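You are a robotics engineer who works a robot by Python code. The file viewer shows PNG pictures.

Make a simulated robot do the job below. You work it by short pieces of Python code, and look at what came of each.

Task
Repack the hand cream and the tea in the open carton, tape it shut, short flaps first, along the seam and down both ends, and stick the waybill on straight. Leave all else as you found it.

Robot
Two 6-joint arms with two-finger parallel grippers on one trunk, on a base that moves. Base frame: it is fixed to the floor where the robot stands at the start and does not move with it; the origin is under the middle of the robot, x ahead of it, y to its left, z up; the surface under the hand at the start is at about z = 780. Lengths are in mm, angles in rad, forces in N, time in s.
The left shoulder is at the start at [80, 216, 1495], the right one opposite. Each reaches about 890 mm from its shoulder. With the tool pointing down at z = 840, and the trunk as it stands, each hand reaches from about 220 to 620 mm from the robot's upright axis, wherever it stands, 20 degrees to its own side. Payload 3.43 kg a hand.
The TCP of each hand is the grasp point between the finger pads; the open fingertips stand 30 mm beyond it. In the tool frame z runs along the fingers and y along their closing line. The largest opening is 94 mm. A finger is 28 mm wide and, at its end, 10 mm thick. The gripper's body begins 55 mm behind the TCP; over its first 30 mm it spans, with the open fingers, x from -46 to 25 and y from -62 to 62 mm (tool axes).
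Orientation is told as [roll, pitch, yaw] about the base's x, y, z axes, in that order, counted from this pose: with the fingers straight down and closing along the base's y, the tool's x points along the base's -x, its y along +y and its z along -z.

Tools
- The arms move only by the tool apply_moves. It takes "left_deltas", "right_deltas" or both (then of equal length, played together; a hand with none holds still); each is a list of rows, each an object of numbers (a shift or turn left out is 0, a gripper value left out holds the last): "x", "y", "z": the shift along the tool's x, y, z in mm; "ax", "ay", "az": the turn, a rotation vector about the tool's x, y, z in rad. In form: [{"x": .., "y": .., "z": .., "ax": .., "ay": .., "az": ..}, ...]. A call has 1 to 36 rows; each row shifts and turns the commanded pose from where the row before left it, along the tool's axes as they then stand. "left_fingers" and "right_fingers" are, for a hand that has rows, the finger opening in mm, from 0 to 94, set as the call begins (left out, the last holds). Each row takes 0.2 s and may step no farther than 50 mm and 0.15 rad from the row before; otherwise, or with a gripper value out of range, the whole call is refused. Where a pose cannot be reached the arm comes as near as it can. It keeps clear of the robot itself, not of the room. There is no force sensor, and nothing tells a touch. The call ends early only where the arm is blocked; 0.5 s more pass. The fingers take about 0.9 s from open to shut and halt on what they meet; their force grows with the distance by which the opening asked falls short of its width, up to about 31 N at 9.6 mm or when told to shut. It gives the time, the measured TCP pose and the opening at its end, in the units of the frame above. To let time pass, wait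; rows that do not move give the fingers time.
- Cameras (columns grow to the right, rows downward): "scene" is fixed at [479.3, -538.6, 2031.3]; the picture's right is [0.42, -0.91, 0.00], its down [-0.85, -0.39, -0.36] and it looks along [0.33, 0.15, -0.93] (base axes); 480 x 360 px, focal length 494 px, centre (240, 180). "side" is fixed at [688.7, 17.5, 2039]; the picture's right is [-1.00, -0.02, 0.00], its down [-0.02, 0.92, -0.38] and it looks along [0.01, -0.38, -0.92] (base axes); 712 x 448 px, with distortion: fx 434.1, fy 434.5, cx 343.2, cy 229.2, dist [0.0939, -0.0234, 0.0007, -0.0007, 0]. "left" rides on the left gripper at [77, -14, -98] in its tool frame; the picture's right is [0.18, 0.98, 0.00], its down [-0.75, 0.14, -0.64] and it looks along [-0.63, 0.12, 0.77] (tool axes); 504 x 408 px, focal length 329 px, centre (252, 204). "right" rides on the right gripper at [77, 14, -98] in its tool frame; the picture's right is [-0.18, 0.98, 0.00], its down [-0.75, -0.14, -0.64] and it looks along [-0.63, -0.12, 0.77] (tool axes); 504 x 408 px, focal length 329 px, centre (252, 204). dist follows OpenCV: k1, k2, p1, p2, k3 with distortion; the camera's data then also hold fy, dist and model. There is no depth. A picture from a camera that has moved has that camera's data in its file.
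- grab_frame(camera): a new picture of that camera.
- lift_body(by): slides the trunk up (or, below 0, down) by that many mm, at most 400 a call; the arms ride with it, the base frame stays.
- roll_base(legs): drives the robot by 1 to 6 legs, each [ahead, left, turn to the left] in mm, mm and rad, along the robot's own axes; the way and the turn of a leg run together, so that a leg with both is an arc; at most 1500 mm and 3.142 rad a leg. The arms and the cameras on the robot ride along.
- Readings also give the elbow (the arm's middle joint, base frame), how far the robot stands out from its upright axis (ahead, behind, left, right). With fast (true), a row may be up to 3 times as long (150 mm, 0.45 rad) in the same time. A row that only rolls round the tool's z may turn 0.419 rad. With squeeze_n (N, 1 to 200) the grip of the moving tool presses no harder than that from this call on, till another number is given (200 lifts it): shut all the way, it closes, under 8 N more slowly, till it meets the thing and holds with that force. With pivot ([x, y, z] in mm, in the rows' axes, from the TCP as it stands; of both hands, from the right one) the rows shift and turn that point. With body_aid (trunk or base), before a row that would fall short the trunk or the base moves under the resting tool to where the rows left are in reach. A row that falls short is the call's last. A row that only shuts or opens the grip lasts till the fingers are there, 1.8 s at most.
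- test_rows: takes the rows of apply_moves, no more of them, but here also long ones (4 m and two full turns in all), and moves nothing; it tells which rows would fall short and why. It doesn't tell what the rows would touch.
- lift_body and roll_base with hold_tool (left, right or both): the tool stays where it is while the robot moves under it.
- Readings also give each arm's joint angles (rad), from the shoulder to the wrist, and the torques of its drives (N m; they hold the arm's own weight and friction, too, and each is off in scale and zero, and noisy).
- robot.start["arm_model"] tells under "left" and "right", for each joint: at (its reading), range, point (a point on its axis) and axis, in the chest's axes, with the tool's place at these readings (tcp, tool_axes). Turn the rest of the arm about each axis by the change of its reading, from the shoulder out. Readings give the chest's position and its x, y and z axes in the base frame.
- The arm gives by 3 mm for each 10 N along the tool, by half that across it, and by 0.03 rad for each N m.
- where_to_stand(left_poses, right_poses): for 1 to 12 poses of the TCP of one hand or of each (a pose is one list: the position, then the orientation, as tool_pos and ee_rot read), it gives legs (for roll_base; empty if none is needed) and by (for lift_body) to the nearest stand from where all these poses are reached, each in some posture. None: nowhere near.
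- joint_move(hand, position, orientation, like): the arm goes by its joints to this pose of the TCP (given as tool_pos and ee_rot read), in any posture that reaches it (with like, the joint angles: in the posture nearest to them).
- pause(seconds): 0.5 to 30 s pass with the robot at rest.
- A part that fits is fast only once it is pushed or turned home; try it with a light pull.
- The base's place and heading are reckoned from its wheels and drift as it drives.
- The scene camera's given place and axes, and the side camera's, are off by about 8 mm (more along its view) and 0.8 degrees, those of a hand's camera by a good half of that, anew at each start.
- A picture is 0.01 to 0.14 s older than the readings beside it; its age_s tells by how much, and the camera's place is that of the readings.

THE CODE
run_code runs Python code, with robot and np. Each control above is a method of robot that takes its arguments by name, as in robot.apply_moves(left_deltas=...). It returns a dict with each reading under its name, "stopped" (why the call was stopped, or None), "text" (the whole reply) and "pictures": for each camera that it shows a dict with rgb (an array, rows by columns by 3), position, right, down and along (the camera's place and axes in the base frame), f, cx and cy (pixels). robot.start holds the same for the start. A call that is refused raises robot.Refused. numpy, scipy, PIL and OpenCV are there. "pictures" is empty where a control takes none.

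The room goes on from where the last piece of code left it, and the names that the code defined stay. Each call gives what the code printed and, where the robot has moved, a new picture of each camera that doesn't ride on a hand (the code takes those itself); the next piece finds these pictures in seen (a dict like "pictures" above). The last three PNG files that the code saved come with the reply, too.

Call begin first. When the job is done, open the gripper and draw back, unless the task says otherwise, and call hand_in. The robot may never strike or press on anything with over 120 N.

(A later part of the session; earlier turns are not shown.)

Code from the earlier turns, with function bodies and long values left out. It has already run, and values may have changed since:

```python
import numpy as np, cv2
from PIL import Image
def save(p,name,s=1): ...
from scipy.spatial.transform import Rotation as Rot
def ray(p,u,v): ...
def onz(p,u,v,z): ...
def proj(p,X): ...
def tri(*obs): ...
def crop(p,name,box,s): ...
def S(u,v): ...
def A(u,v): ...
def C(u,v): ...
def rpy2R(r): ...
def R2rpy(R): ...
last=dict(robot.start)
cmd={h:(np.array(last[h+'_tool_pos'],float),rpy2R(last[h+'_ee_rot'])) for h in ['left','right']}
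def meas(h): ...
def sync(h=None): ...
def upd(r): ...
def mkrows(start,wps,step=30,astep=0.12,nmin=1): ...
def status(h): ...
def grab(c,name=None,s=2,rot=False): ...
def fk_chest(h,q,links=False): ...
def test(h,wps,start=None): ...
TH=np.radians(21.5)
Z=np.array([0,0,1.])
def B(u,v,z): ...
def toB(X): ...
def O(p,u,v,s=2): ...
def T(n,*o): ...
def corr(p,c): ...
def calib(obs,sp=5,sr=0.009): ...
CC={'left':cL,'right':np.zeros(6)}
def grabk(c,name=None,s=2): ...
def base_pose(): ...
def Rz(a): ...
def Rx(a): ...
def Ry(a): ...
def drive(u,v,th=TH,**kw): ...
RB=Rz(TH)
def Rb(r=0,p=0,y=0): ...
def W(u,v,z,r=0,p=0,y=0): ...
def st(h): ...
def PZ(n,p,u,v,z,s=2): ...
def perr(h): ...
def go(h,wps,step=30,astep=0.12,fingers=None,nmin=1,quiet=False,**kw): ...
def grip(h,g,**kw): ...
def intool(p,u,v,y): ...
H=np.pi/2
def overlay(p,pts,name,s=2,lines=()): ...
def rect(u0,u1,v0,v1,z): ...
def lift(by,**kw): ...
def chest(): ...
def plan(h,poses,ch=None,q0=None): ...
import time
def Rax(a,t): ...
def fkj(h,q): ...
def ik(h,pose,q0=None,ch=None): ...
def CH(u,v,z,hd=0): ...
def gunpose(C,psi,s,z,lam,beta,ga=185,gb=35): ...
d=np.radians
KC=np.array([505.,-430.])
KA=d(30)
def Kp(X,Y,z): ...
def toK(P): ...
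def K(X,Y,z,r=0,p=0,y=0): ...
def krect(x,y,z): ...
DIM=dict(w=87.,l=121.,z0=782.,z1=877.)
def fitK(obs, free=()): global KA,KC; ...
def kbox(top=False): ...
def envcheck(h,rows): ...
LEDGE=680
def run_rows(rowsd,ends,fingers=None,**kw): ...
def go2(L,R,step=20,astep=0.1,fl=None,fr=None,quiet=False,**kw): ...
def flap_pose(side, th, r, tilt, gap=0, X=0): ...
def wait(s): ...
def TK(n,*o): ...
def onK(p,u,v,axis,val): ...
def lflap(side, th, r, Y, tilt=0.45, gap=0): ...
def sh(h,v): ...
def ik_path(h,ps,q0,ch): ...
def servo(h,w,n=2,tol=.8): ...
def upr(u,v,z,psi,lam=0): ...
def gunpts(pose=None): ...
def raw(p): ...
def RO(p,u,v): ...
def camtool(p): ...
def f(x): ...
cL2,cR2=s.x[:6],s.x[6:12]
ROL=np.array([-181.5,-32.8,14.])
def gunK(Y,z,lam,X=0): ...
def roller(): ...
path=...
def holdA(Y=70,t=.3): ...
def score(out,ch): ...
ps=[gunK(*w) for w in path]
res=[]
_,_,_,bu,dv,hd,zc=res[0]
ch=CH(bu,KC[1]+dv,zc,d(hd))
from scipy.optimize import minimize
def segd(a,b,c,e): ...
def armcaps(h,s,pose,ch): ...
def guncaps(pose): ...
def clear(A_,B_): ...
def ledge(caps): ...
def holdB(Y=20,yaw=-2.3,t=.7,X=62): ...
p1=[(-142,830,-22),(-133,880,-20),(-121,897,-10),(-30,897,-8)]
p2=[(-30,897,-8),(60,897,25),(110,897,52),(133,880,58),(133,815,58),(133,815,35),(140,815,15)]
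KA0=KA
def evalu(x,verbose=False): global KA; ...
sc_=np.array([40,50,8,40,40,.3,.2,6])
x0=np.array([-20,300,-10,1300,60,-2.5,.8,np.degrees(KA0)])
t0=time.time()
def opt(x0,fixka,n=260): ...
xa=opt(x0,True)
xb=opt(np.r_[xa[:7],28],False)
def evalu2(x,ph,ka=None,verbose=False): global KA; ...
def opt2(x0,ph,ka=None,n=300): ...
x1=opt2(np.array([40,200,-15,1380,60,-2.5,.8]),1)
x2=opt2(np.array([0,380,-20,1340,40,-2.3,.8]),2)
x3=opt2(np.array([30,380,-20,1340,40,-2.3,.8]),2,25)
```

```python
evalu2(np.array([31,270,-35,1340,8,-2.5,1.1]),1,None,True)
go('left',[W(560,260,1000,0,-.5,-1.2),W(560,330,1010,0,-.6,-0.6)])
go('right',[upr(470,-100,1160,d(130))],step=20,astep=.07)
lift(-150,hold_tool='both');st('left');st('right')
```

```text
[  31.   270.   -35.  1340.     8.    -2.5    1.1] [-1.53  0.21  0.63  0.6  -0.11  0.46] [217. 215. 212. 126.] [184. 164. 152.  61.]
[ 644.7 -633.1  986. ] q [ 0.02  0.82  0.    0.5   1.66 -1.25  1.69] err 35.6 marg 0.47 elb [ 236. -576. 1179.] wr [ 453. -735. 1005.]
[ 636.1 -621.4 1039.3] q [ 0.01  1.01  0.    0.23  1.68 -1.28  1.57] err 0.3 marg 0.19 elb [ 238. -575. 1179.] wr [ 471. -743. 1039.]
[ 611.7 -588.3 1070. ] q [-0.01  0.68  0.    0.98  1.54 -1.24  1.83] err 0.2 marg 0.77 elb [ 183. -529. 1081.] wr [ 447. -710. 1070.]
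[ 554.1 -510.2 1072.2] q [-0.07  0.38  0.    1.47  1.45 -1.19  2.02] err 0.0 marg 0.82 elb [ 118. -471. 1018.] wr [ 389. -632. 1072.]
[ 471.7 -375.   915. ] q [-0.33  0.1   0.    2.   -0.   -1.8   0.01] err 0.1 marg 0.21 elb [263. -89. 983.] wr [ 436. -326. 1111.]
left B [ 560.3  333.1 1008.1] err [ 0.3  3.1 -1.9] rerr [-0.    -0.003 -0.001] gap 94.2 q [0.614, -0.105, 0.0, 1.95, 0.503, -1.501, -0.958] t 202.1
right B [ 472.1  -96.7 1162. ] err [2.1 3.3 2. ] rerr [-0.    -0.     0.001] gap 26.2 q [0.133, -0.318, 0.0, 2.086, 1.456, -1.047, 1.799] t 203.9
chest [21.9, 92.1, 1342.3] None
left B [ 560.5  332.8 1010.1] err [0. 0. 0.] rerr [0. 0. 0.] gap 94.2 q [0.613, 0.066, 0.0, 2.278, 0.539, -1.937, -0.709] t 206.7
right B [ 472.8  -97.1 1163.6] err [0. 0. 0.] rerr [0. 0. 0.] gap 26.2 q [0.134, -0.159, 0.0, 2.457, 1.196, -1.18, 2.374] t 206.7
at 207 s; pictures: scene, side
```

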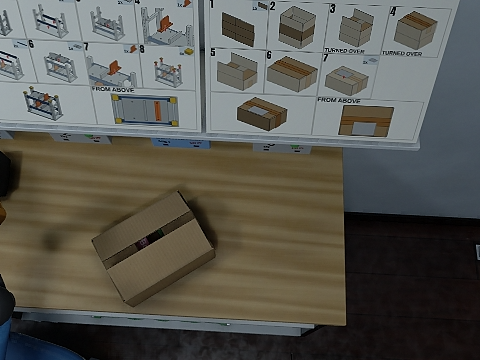

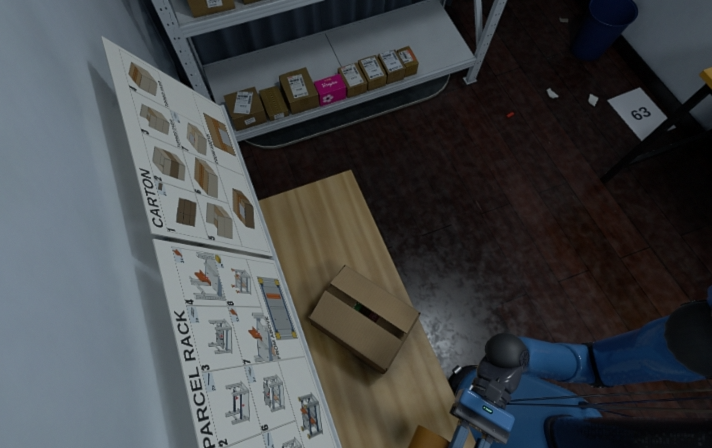

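```python
def holdA(Y=70,t=.5,dz=0): 
    R=K(0,0,0,0,-t,-H)[1];return Kp(0,Y,885+13*np.sin(t)+dz)-30*R[:,2],R
p1=[(-160,835,-28),(-133,830,-28),(-133,880,-12),(-121,897,-5),(-20,897,-5)]
for bu,dv,hd in [(31,170,-35),(20,190,-25),(0,190,-15),(-20,170,-20)]:
    ch=CH(bu,KC[1]+dv,1342,d(hd));print(bu,dv,hd)
    plan('right',[gunK(*w) for w in p1],ch,[0,0.4,0,1.3,1.5,-1.2,2]);plan('left',[holdA(),holdA(dz=70)],ch,[0,0.4,0,1.3,.5,-1.5,-1])
print([round(ledge(guncaps(gunK(*w)))) for w in p1])
```

```text
31 170 -35
[ 664.8 -660.2  979.9] q [-0.1   0.8   0.    0.5   1.7  -1.14  1.76] err 21.3 marg 0.47 elb [ 253. -642. 1173.] wr [ 483. -772.  992.]
[ 648.7 -638.5  974.9] q [-0.11  0.9   0.    0.22  1.77 -1.17  1.57] err 6.1 marg 0.19 elb [ 226. -621. 1120.] wr [ 479. -757.  978.]
[ 622.4 -602.8 1050.7] q [-0.15  0.55  0.    1.13  1.52 -1.1   1.9 ] err 0.0 marg 0.91 elb [ 171. -582. 1053.] wr [ 457. -724. 1051.]
[ 602.6 -576.  1075. ] q [-0.18  0.46  0.    1.35  1.44 -1.08  1.93] err 0.1 marg 0.92 elb [ 150. -565. 1034.] wr [ 438. -698. 1075.]
[ 542.7 -494.7 1075. ] q [-0.29  0.22  0.    1.71  1.32 -1.    2.09] err 0.0 marg 0.86 elb [  83. -520.  997.] wr [ 378. -616. 1075.]
[ 463.2 -363.4  917.6] q [-0.08 -0.26  0.    2.32  0.11 -1.57 -0.21] err 0.2 marg 0.25 elb [176. -93. 983.] wr [ 405. -284. 1098.]
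[ 463.2 -363.4  987.6] q [-0.08 -0.15  0.    2.47  0.12 -1.83 -0.18] err 0.2 marg 0.10 elb [ 207. -119.  978.] wr [ 405. -284. 1168.]
20 190 -25
[ 664.8 -660.2  979.9] q [ 0.12  1.08  0.   -0.12  1.8  -1.26  1.4 ] err 6.5 marg -0.16 elb [ 260. -632. 1142.] wr [ 495. -779.  983.]
[ 648.7 -638.5  974.9] q [ 0.1   1.06  0.   -0.15  1.82 -1.26  1.36] err 0.0 marg -0.19 elb [ 288. -643. 1199.] wr [ 484. -760.  975.]
[ 622.4 -602.8 1050.7] q [ 0.07  1.43  0.   -0.8   1.92 -1.32  0.8 ] err 0.1 marg -0.83 elb [ 319. -648. 1329.] wr [ 457. -724. 1051.]
[ 602.6 -576.  1075. ] q [ 0.04  1.54  0.   -1.01  1.97 -1.35  0.57] err 0.0 marg -1.04 elb [ 323. -638. 1368.] wr [ 438. -698. 1075.]
[ 542.7 -494.7 1075. ] q [-0.07  1.61  0.   -1.35  2.12 -1.44  0.3 ] err 0.0 marg -1.39 elb [ 338. -601. 1392.] wr [ 378. -616. 1075.]
[ 463.2 -363.4  917.6] q [-0.31 -0.09  0.    2.16  0.09 -1.58 -0.17] err 0.1 marg 0.41 elb [187. -83. 978.] wr [ 405. -284. 1098.]
[ 463.2 -363.4  987.6] q [-0.31  0.01  0.    2.3   0.09 -1.82 -0.14] err 0.1 marg 0.19 elb [ 214. -108.  980.] wr [ 405. -284. 1168.]
0 190 -15
[ 664.8 -660.2  979.9] q [ 0.32  0.76  0.    0.52  1.68 -1.23  1.75] err 0.0 marg 0.48 elb [ 254. -622. 1106.] wr [ 500. -782.  980.]
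[ 648.7 -638.5  974.9] q [ 0.3   0.62  0.    0.77  1.64 -1.2   1.87] err 0.0 marg 0.74 elb [ 225. -598. 1068.] wr [ 484. -760.  975.]
[ 622.4 -602.8 1050.7] q [ 0.27  0.43  0.    1.32  1.49 -1.17  1.98] err 0.0 marg 0.84 elb [ 182. -564. 1029.] wr [ 457. -724. 1051.]
[ 602.6 -576.  1075. ] q [ 0.24  0.35  0.    1.52  1.43 -1.16  1.99] err 0.0 marg 0.85 elb [ 162. -547. 1015.] wr [ 438. -698. 1075.]
[ 542.7 -494.7 1075. ] q [ 0.13  0.11  0.    1.85  1.34 -1.07  2.11] err 0.0 marg 0.71 elb [  94. -500.  986.] wr [ 378. -616. 1075.]
[ 463.2 -363.4  917.6] q [-0.44  0.06  0.    2.    0.11 -1.57 -0.2 ] err 0.0 marg 0.44 elb [177. -91. 983.] wr [ 405. -284. 1098.]
[ 463.2 -363.4  987.6] q [-0.44  0.15  0.    2.13  0.11 -1.79 -0.18] err 0.1 marg 0.22 elb [ 202. -113.  990.] wr [ 405. -284. 1168.]
-20 170 -20
[ 664.8 -660.2  979.9] q [ 0.16  0.84  0.    0.39  1.72 -1.16  1.69] err 15.1 marg 0.36 elb [ 268. -652. 1186.] wr [ 488. -775.  988.]
[ 648.7 -638.5  974.9] q [ 0.14  0.77  0.    0.48  1.72 -1.15  1.71] err 0.1 marg 0.45 elb [ 228. -623. 1109.] wr [ 484. -760.  975.]
[ 622.4 -602.8 1050.7] q [ 0.11  0.51  0.    1.19  1.5  -1.1   1.93] err 0.0 marg 0.91 elb [ 170. -584. 1045.] wr [ 457. -724. 1051.]
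[ 602.6 -576.  1075. ] q [ 0.08  0.43  0.    1.4   1.43 -1.08  1.96] err 0.0 marg 0.93 elb [ 150. -567. 1028.] wr [ 438. -698. 1075.]
[ 542.7 -494.7 1075. ] q [-0.04  0.19  0.    1.75  1.31 -0.99  2.11] err 0.0 marg 0.82 elb [  83. -523.  994.] wr [ 378. -616. 1075.]
[ 463.2 -363.4  917.6] q [-0.27  0.02  0.    2.05  0.15 -1.58 -0.27] err 0.0 marg 0.42 elb [ 163. -111.  980.] wr [ 405. -284. 1098.]
[ 463.2 -363.4  987.6] q [-0.27  0.11  0.    2.18  0.15 -1.81 -0.24] err 0.1 marg 0.20 elb [ 191. -131.  986.] wr [ 405. -284. 1168.]
[38, 52, 14, 41, 101]
at 207 s; pictures: none, as the robot has not moved
```

```python
drive(5,-240,TH-d(15))
st('left');st('right')
```

```text
base [   5.2 -227.4    0. ] 0.101 None
left B [ 528.1   -8.6 1010. ] err [0. 0. 0.] rerr [0. 0. 0.] gap 94.2 q [0.613, 0.065, 0.0, 2.276, 0.539, -1.934, -0.71] t 209.1
right B [ 410.1 -432.2 1161.7] err [0. 0. 0.] rerr [0. 0. 0.] gap 26.2 q [0.134, -0.159, 0.0, 2.456, 1.197, -1.182, 2.372] t 209.1
at 209 s; pictures: scene, side
```

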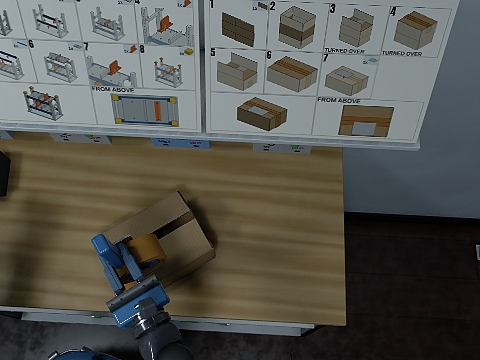

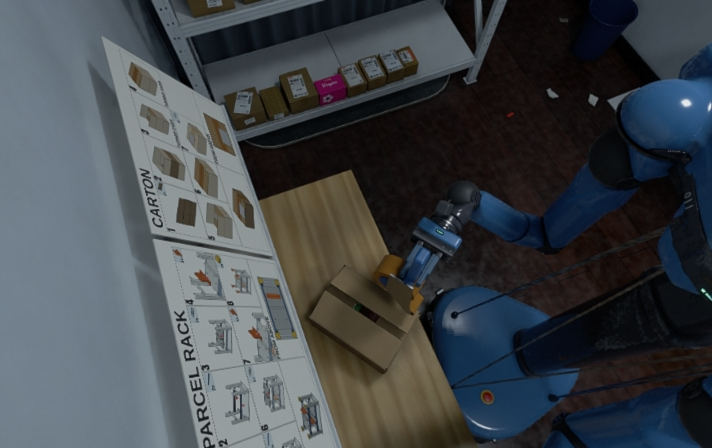

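```python
print(roller())
ps=[gunK(-60,975,0,-75),gunK(-160,965,0,-75),gunK(-165,900,-5,-60)]
print([round(ledge(guncaps(w))) for w in ps])
go('right',ps,step=20,astep=.07);print(roller())
plan('left',[K(150,170,980,0,-.4,-2.1),K(10,200,965,0,-.3,-H)])
go('left',[K(150,170,980,0,-.4,-2.1)],fingers=94)
N1=grabk('left');overlay(N1,gunpts(),'a.png',lines=kbox())
go('left',[K(10,200,965,0,-.3,-H)])
N2=grabk('left');overlay(N2,gunpts(),'b.png',lines=kbox())
```

```text
(array([-69. ,  93.6, 980.3]), np.float64(-0.1), array([-0.005,  0.002]))
[107, 58, 63]
right B [ 581.7 -642.5 1077.4] err [ 1.2  4.5 -0.6] rerr [-0.008  0.    -0.002] gap 26.2 q [0.4, 0.424, 0.0, 1.426, 1.491, -1.316, 1.941] t 213.8
(array([ -57.1, -163.3,  899.1]), np.float64(-4.6), array([-0.002, -0.005]))
[ 533.  -205.5  980. ] q [ 0.05  0.24  0.    2.    0.43 -2.06 -1.  ] err 0.2 marg -0.06 elb [ 260.  -65. 1000.] wr [ 524. -126. 1169.]
[ 402.6 -264.4  965. ] q [-0.4  -0.03  0.    2.32  0.09 -2.   -0.22] err 0.0 marg 0.01 elb [160. -53. 980.] wr [ 367. -216. 1161.]
Traceback (most recent call last):
  File "code58", line 7, in <module>
    go('left',[K(150,170,980,0,-.4,-2.1)],fingers=94)
    ~~^^^^^^^^^^^^^^^^^^^^^^^^^^^^^^^^^^^^^^^^^^^^^^^
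  File "code16", line 26, in go
    r=run_rows({h:rows},{h:end},{h:fingers},**kw)
  File "code29", line 31, in run_rows
    return _rr(rowsd,ends,fingers,**kw)
  File "code16", line 13, in run_rows
    if 'every row is in reach' not in t or 'short' in t: raise RuntimeError('test: '+t)
                                                         ^^^^^^^^^^^^^^^^^^^^^^^^^^^^^^
RuntimeError: test: left hand would fall short: row 5, 6, 7 (row 5: joint 5 at its end (1 is at the shoulder); short by 18.0 mm and 0.087 rad; the last pose is in reach with the trunk moved by 50.0 mm; with body_aid the robot looks for a place from which the rows are in reach)
at 214 s; pictures: scene, side
```

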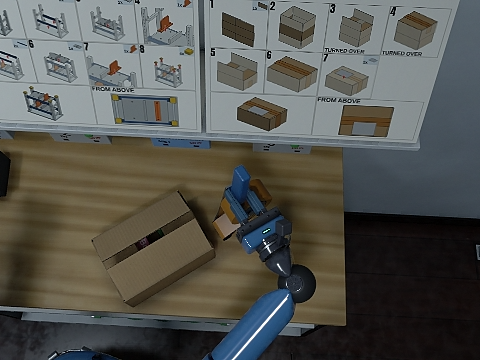

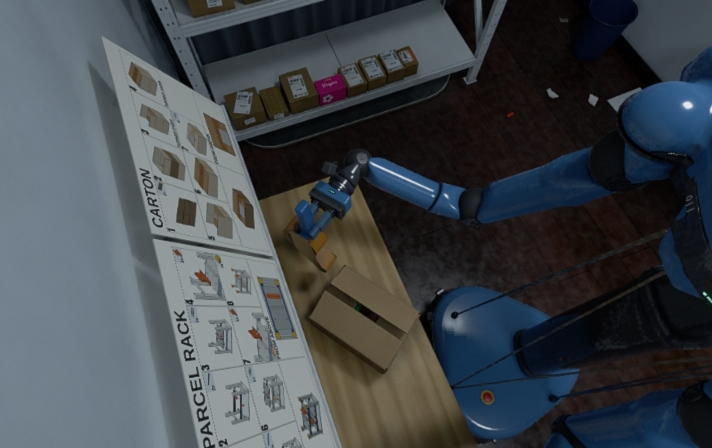

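```python
go('left',[K(190,230,950,0,-.5,-1.6),K(150,170,925,0,-.4,-2.1)],fingers=94)
N1=grabk('left');overlay(N1,gunpts(),'a.png',lines=kbox())
go('left',[K(10,210,935,0,-.35,-H)])
N2=grabk('left');overlay(N2,gunpts(),'b.png',lines=kbox())
```

```text
left B [ 534.3 -204.9  925.6] err [1.3 0.6 0.6] rerr [-0.005  0.003  0.002] gap 94.2 q [0.056, 0.171, 0.0, 1.904, 0.41, -1.915, -1.077] t 216.3
left B [ 393.2 -254.1  934.3] err [-3.4  2.3 -0.7] rerr [-0.002 -0.006  0.   ] gap 94.2 q [-0.374, -0.157, 0.0, 2.325, 0.099, -1.822, -0.248] t 217.8
at 218 s; pictures: scene, side, a.png, b.png
```

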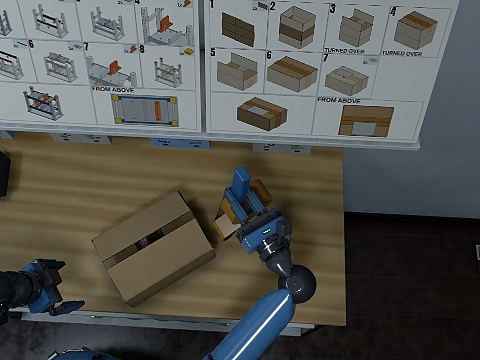

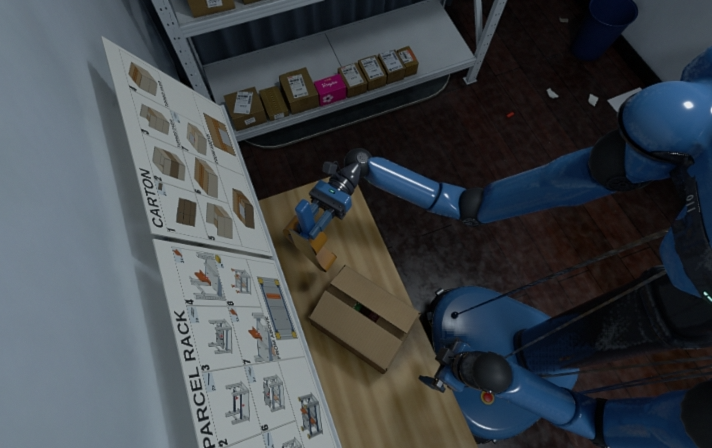

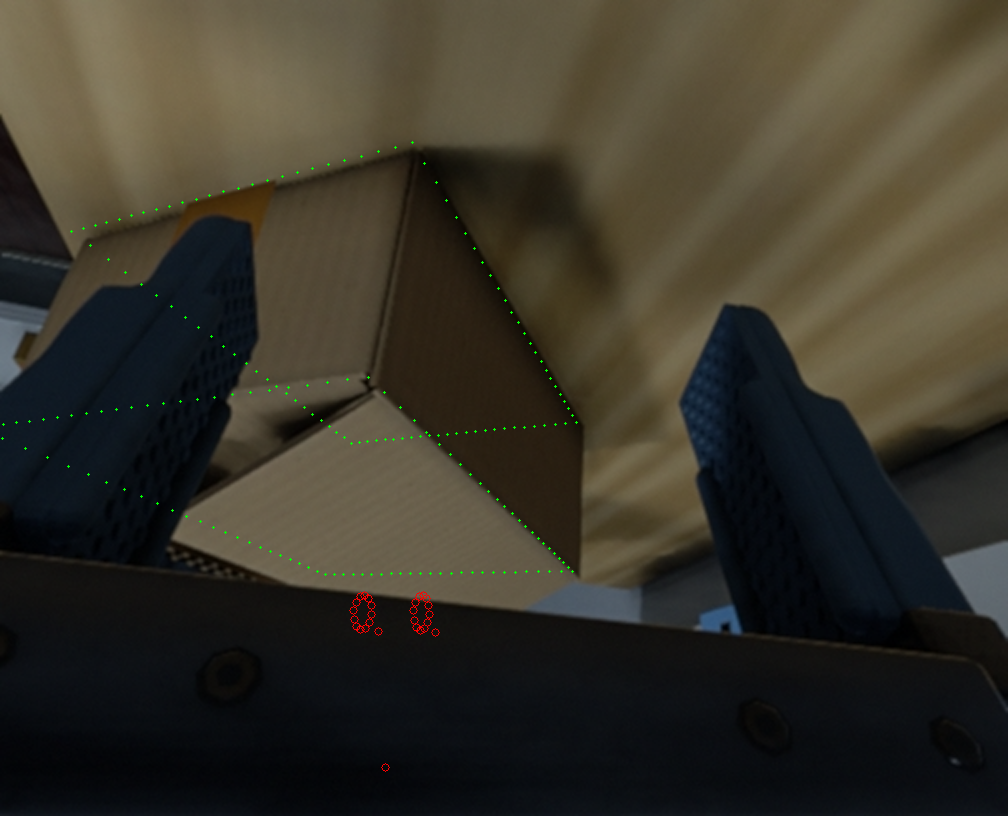

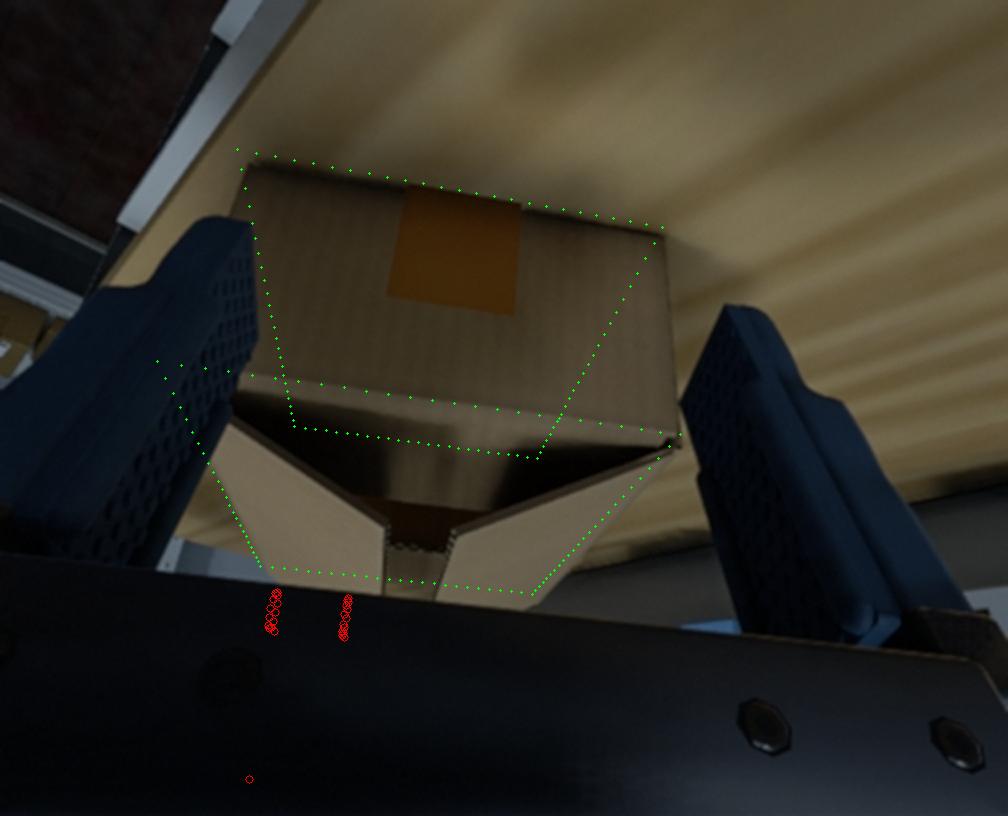

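```python
fitK([(N1,419,149,1,1,0),(N1,85,239,-1,1,0),(N1,584,424,1,-1,0),(N1,371,378,1,1,1),(N1,579,575,1,-1,1),(N2,249,164,-1,1,0),(N2,665,234,1,1,0),(N2,680,439,1,1,1)],('z0','z1'))
KA0=KA
print(onK(N2,387,528,1,118),onK(N2,455,536,1,118),onK(N2,387,296,1,120),onK(N2,515,316,1,120))
go('left',[holdA(150,.7,70),holdA(75,.7,55)],fingers=64)
go('left',[holdA(75,.7,6)],step=8)
N3=grabk('left');overlay(N3,gunpts(),'a.png',lines=kbox())
for dz in (2,-1,-4):
    go('left',[holdA(75,.7,dz)],step=3)
N3=grabk('left');overlay(N3,gunpts(),'b.png',lines=kbox())
```

```text
K [ 518.4 -432.3] 37.38 {'w': np.float64(87.9), 'l': np.float64(119.9), 'z0': np.float64(782.9), 'z1': np.float64(882.2)} res [-0.2 -0.5 -1.   0.3  0.3 -0.1  2.6  1.4  1.6 -1.4 -3.2 -0.7 -0.7 -0.4  0.7 -0.2]
[-10.2 118.  925.9] [ 10.9 118.  926.1] [-22.7 120.  838.5] [ 25.4 120.  839. ]
left B [ 461.1 -354.   970.2] err [ 0.   3.3 -1.1] rerr [-0.005  0.001 -0.   ] gap 64.2 q [-0.447, -0.007, 0.0, 2.171, 0.129, -1.473, -0.162] t 220.0
left B [ 460.6 -355.   926.3] err [-0.5  2.3  4. ] rerr [-0.009 -0.005  0.004] gap 63.6 q [-0.449, -0.058, 0.0, 2.07, 0.134, -1.312, -0.183] t 221.8
left B [ 461.2 -354.8  920.8] err [0.1 2.6 2.5] rerr [-0.007 -0.004  0.004] gap 63.5 q [-0.449, -0.063, 0.0, 2.059, 0.134, -1.297, -0.185] t 222.6
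left B [ 461.2 -355.2  917.8] err [0.1 2.2 2.5] rerr [-0.009 -0.005  0.004] gap 63.3 q [-0.447, -0.065, 0.0, 2.051, 0.136, -1.288, -0.188] t 223.0
left B [ 461.9 -354.9  915.9] err [0.8 2.5 3.6] rerr [-0.009 -0.005  0.004] gap 63.5 q [-0.449, -0.065, 0.0, 2.047, 0.133, -1.283, -0.187] t 223.5
at 224 s; pictures: scene, side, a.png, b.png
```

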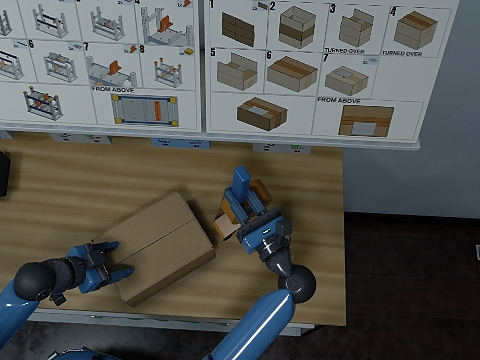

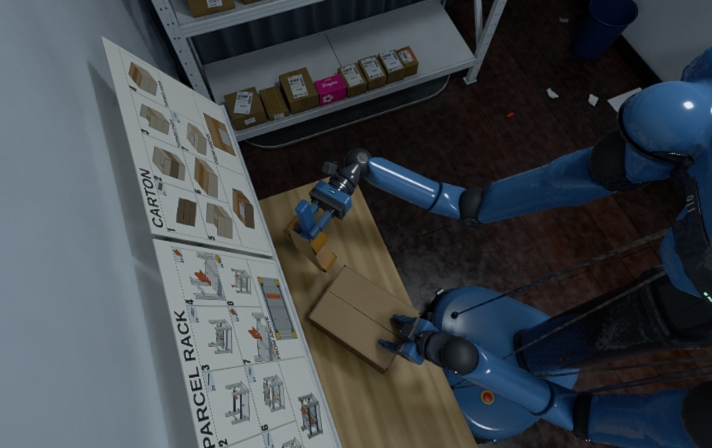

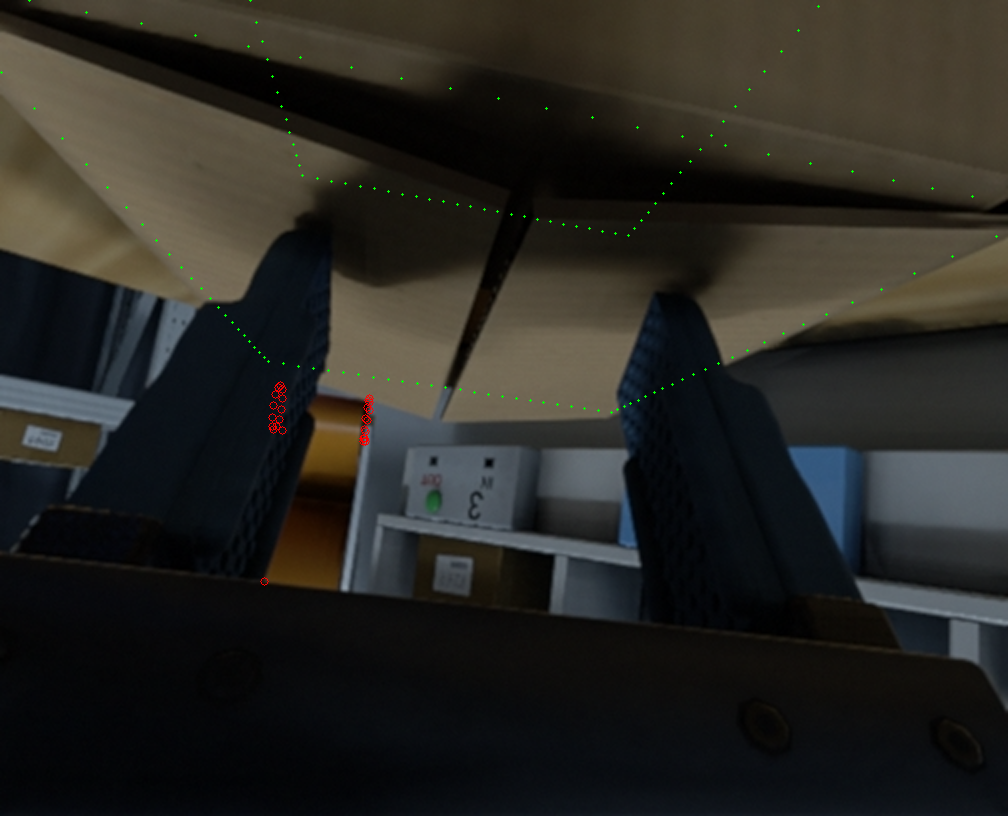

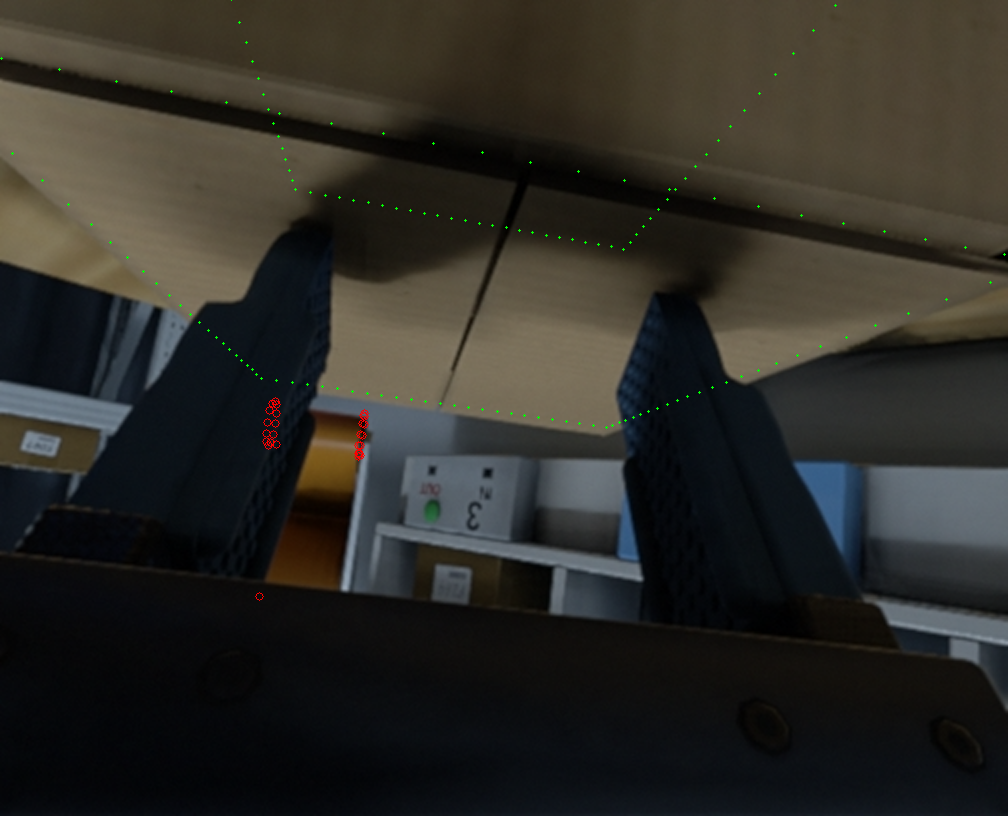

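```python
go('left',[holdA(75,.7,-8.5)],step=3)
print([round(ledge(guncaps(gunK(*w)))) for w in [(-155,900,-3),(-155,880,-10),(-155,835,-28)]])
go('right',[gunK(-155,900,-3,0)],step=15);print(roller())
N3=grabk('left');overlay(N3,gunpts(),'a.png',s=4,lines=[(Kp(0,-120,885),Kp(0,120,885))]+krect(DIM['w'],DIM['l'],885))
Image.open('a.png').crop((560,560,1260,1200)).save('a.png')
print(onK(N3,442,404,2,885),onK(N3,518,192,2,885),onK(N3,605,436,2,885))
s_=grab('scene');crop(s_,'b.png',(70,130,320,320),4)
```

```text
left B [ 461.7 -354.7  915.4] err [0.6 2.7 7.6] rerr [-0.016 -0.011  0.001] gap 63.5 q [-0.449, -0.068, 0.0, 2.044, 0.134, -1.271, -0.188] t 224.2
[19, -2, 32]
right B [ 629.  -596.6 1080.9] err [2.  1.  1.4] rerr [-0.002 -0.002 -0.003] gap 26.2 q [0.272, 0.475, 0.0, 1.344, 1.475, -1.206, 1.885] t 226.3
(array([   2.5, -156. ,  901.3]), np.float64(-2.9), array([-0.003,  0.001]))
[  -0.2 -110.6  885. ] [ -1.8 115.3 885. ] [  93.2 -142.3  885. ]
at 226 s; pictures: scene, side, a.png, b.png
```

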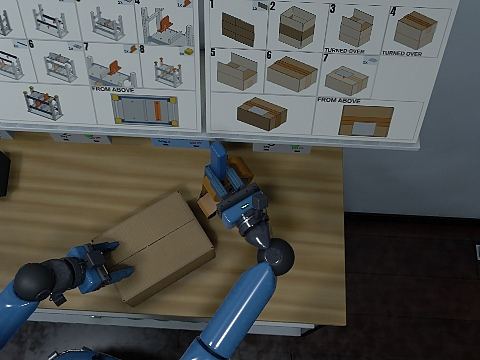

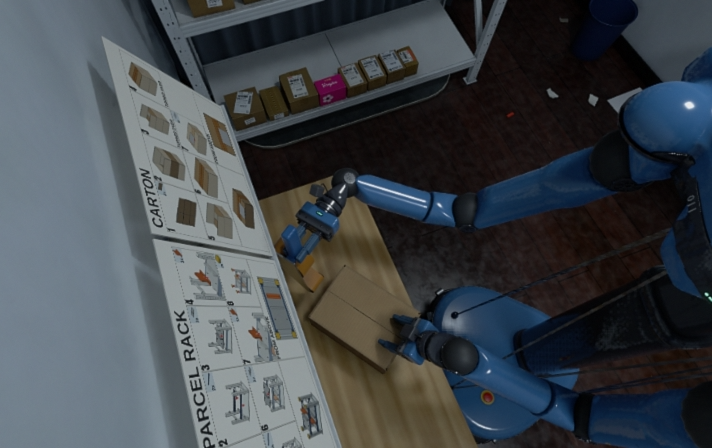

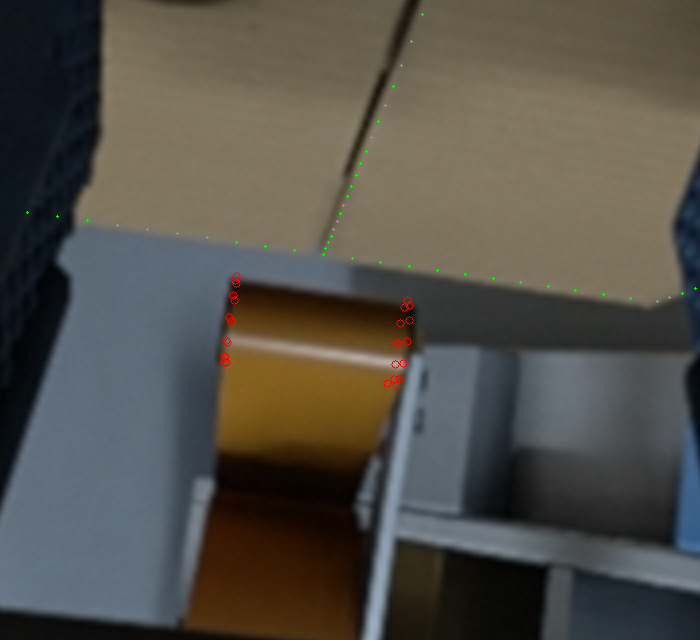

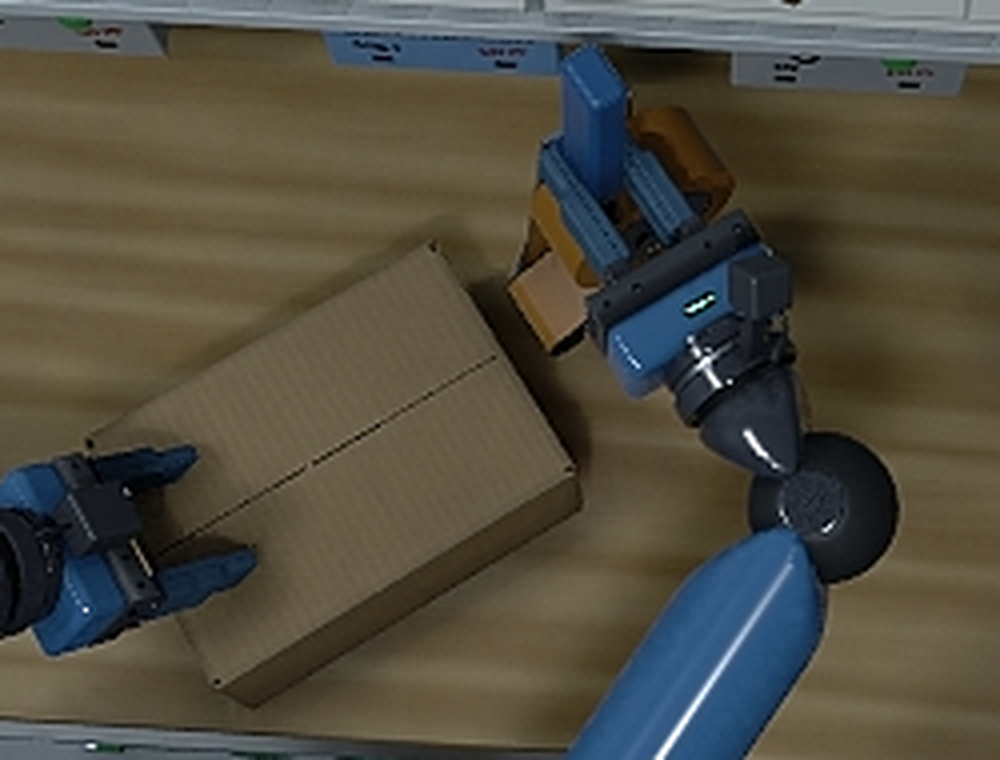

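```python
XS=-3.
def gcheck(wps):
    rows,_=mkrows(cmd['right'],wps,8,.04);p,R=cmd['right'];w=1e9
    for r in rows:
        p=p+R@np.array([r[k] for k in 'xyz']);R=R@Rot.from_rotvec([r[k] for k in ('ax','ay','az')]).as_matrix();w=min(w,ledge(guncaps((p,R))))
    return round(w)
gc=None
def gun(ws,step=6,astep=.04,**kw):
    global gc
    wps=[gunK(Y,z,l,XS) for Y,z,l in ws];c=gcheck(wps)
    if c<3: raise RuntimeError(f'gun ledge {c}')
    go('right',wps,step=step,astep=astep,quiet=True,**kw);gc=ws[-1]
    r=roller();print('cmd',ws[-1],'roller',r[0],'lam',r[1],r[2],'gap',last['right_finger_gap'],'tq',last['right_joint torques'],'ledge',c)
gun([(-152,824,-3)],step=12)
gun([(-148,824,-16),(-146,828,-24),(-145,836,-30)],step=12,astep=.06)
for Y in (-140,-137,-134):
    gun([(Y,836,-30)],step=3)
```

```text
cmd (-152, 824, -3) roller [   0.7 -151.5  823.9] lam -2.7 [-0.001  0.002] gap 26.2 tq [-0.79, 21.3, 0.38, 7.95, 1.82, -0.15, -0.09] ledge 19
cmd (-145, 836, -30) roller [  -1.5 -145.2  838.1] lam -29.6 [-0.003 -0.002] gap 26.2 tq [-0.97, 24.76, 0.32, 7.3, 1.66, -0.84, 0.12] ledge 27
cmd (-140, 836, -30) roller [  -0.4 -139.6  836.7] lam -29.7 [-0.002 -0.   ] gap 26.2 tq [-0.59, 25.31, 0.19, 6.51, 1.87, -0.79, -0.01] ledge 41
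cmd (-137, 836, -30) roller [   1. -136.  838.] lam -29.7 [-0.002 -0.   ] gap 26.2 tq [-0.94, 25.15, 0.23, 6.85, 1.86, -0.71, 0.07] ledge 43
cmd (-134, 836, -30) roller [   0.6 -134.8  837.2] lam -29.5 [-0.003  0.001] gap 26.2 tq [-0.84, 24.13, 0.01, 7.27, 1.83, -0.86, 0.2] ledge 45
at 232 s; pictures: scene, side
```

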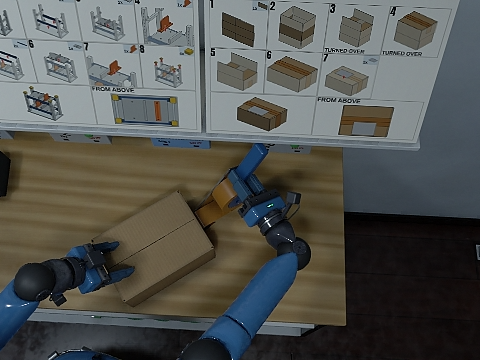

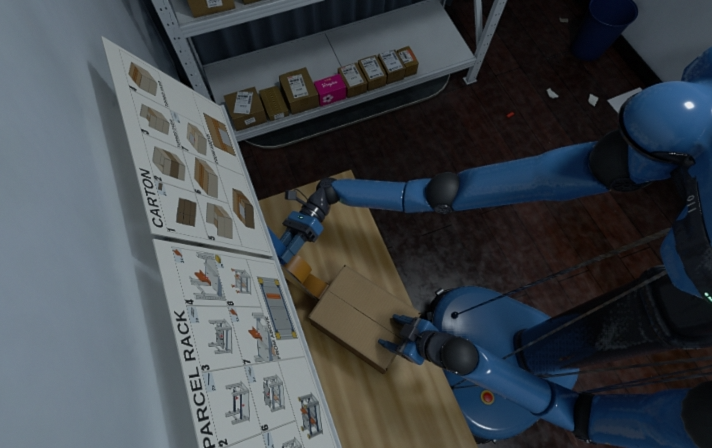

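```python
for Y in (-132,-130,-128,-126):
    gun([(Y,836,-30)],step=3)
    if last['right_joint torques'][6]>0.7: break
st('left')
g4=grabk('right','a.png')
s_=grab('scene');crop(s_,'b.png',(150,130,300,260),7)
```

```text
cmd (-132, 836, -30) roller [   1.  -133.1  836.3] lam -29.0 [-0.007  0.001] gap 26.2 tq [-1.76, 22.64, 0.36, 6.8, 1.85, -1.33, 0.37] ledge 46
cmd (-130, 836, -30) roller [   0.4 -133.3  836.6] lam -28.8 [-0.003  0.001] gap 26.2 tq [-2.53, 22.37, 0.05, 6.18, 1.64, -1.66, 0.67] ledge 47
cmd (-128, 836, -30) roller [   0.4 -133.7  835.3] lam -28.5 [-0.007  0.001] gap 26.2 tq [-3.07, 20.57, 0.23, 6.06, 1.67, -1.73, 0.78] ledge 48
left B [ 461.7 -354.8  915.4] err [0.6 2.6 7.6] rerr [-0.013 -0.011  0.004] gap 63.5 q [-0.449, -0.068, 0.0, 2.047, 0.134, -1.274, -0.188] t 234.0
at 234 s; pictures: scene, side, a.png, b.png
```

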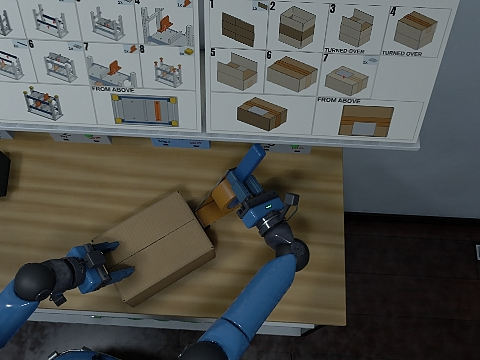

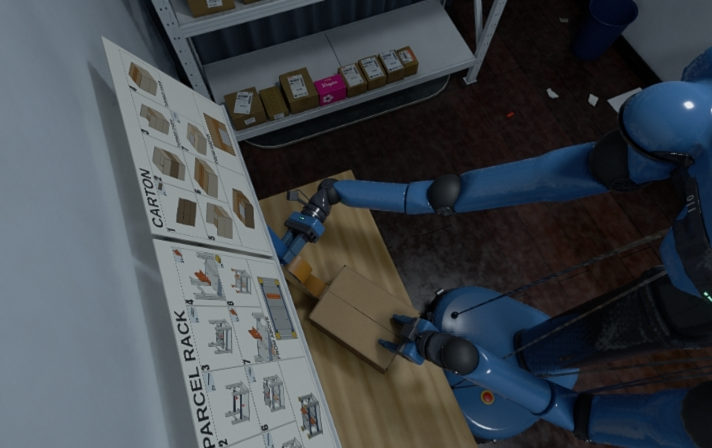

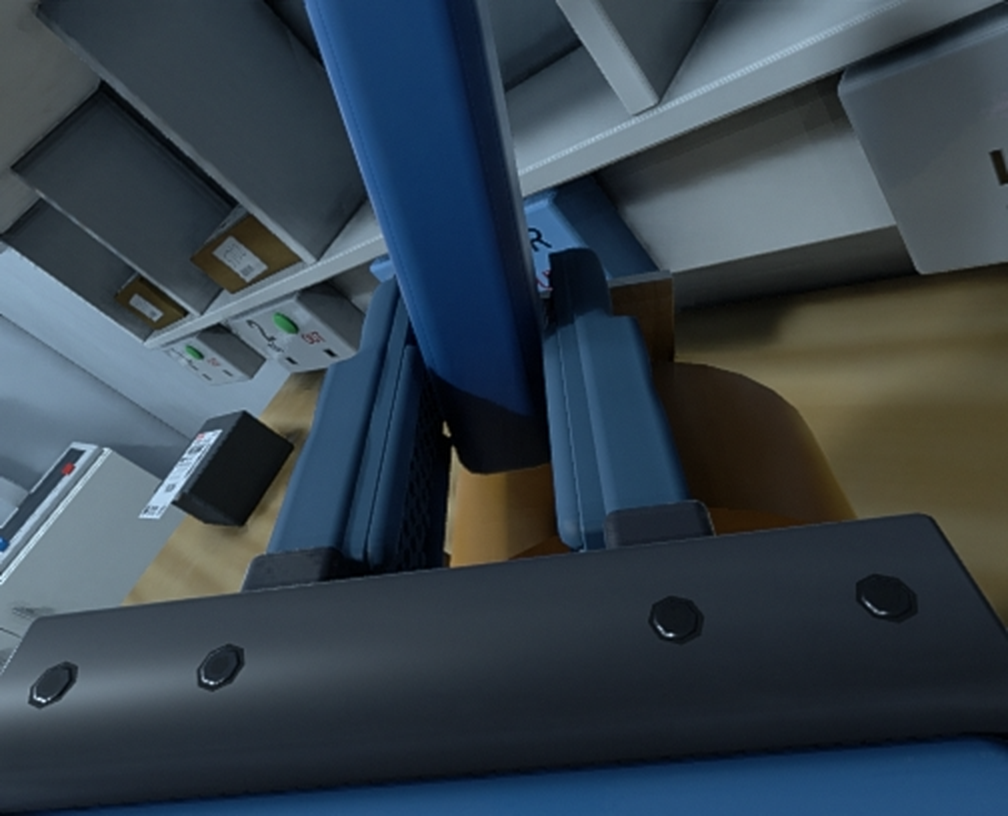

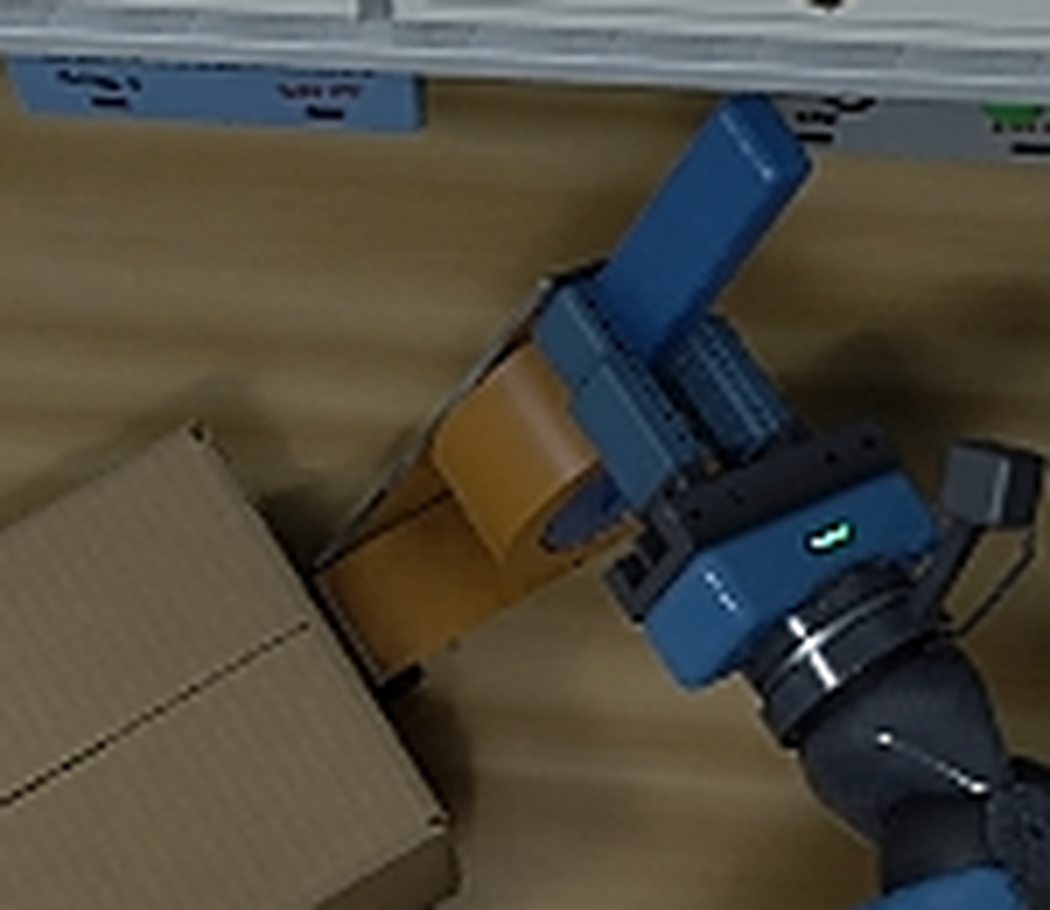

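```python
wait(1)
gun([(-128,839,-22)],step=3,astep=.03)
gun([(-128,841,-12),(-128,845,-6)],step=3,astep=.03)
gun([(-128,858,-3)],step=3,astep=.03)
gun([(-128,872,-2)],step=3,astep=.03)
st('left')
N3=grabk('left','a.png')
s_=grab('scene');crop(s_,'b.png',(150,130,300,260),7)
```

```text
cmd (-128, 839, -22) roller [  -0.1 -132.   837.7] lam -20.6 [-0.006 -0.002] gap 26.3 tq [-2.44, 20.87, 0.36, 6.76, 2.29, -1.4, 0.78] ledge 27
cmd (-128, 845, -6) roller [   0.5 -132.4  846.1] lam -4.9 [ 0.001 -0.001] gap 26.3 tq [-1.91, 18.29, 0.34, 7.18, 1.99, -0.78, 0.58] ledge 19
cmd (-128, 858, -3) roller [  -1.4 -130.4  859.3] lam -2.0 [-0.007 -0.005] gap 26.3 tq [-2.15, 17.34, 0.22, 7.85, 2.3, -0.61, 0.65] ledge 32
cmd (-128, 872, -2) roller [   1.  -131.7  872.1] lam -0.9 [-0.002 -0.002] gap 26.3 tq [-2.37, 17.41, 0.38, 8.05, 2.44, -0.56, 0.76] ledge 39
left B [ 461.6 -354.9  915.4] err [0.5 2.5 7.6] rerr [-0.013 -0.011  0.004] gap 63.5 q [-0.449, -0.068, 0.0, 2.047, 0.134, -1.272, -0.187] t 244.9
at 245 s; pictures: scene, side, a.png, b.png
```

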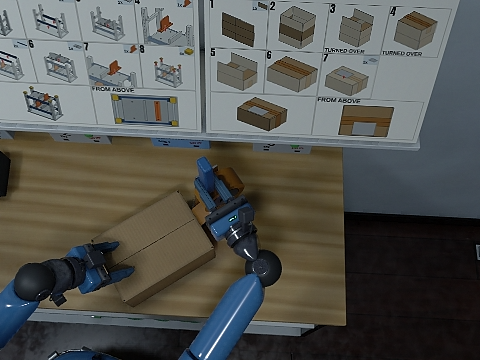

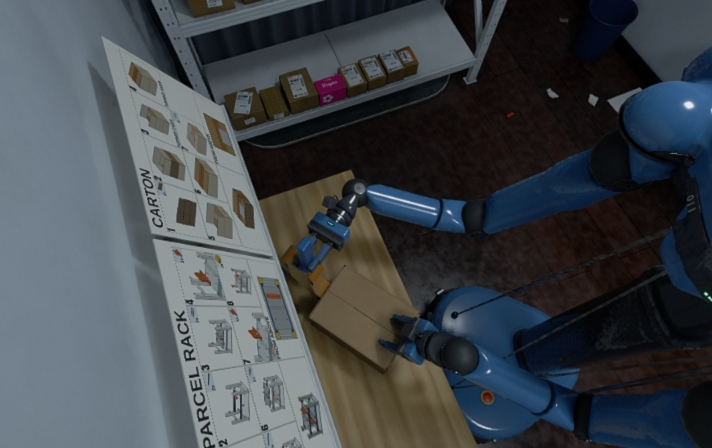

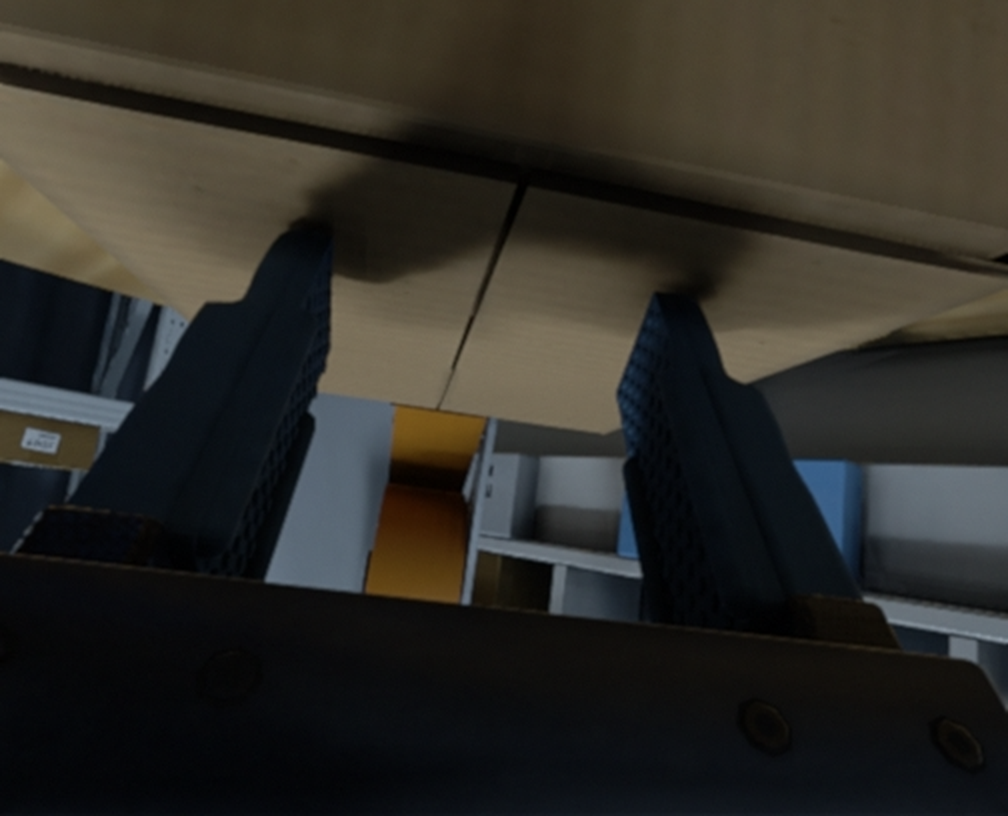

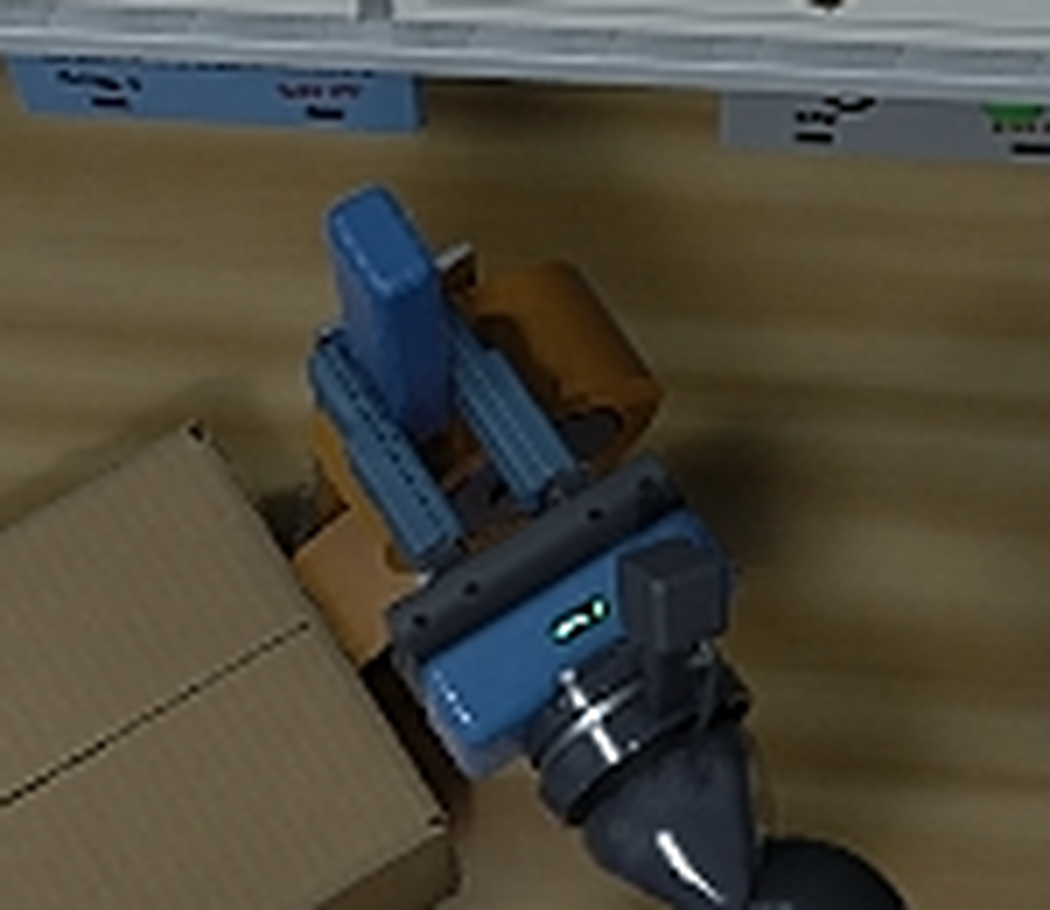

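```python
gun([(-128,882,0),(-127,888,1),(-124,893,2),(-119,895.5,3)],step=3,astep=.03)
gun([(-108,895.5,4)],step=3)
gun([(-90,895,5)],step=4)
st('left')
N3=grabk('left','a.png')
s_=grab('scene');crop(s_,'b.png',(120,140,270,270),7)
s_=grab('side');crop(s_,'c.png',(270,220,400,350),7)
```

```text
cmd (-119, 895.5, 3) roller [   1.  -119.   897.1] lam 3.2 [ 0.002 -0.001] gap 26.2 tq [-1.48, 17.79, -0.11, 7.61, 1.61, 0.47, -0.04] ledge 43
cmd (-108, 895.5, 4) roller [  -0.8 -105.7  898.2] lam 3.8 [-0.    -0.001] gap 26.2 tq [-0.56, 15.1, 0.34, 7.12, 1.01, 0.25, -0.09] ledge 66
cmd (-90, 895, 5) roller [  0.2 -89.1 897.4] lam 5.0 [-0.004  0.003] gap 26.2 tq [-0.82, 13.17, 0.23, 5.78, 0.73, 0.02, -0.06] ledge 75
left B [ 461.6 -354.9  915.4] err [0.5 2.5 7.6] rerr [-0.015 -0.012  0.003] gap 63.5 q [-0.449, -0.068, 0.0, 2.044, 0.134, -1.269, -0.187] t 250.8
at 251 s; pictures: scene, side, a.png, b.png, c.png
```

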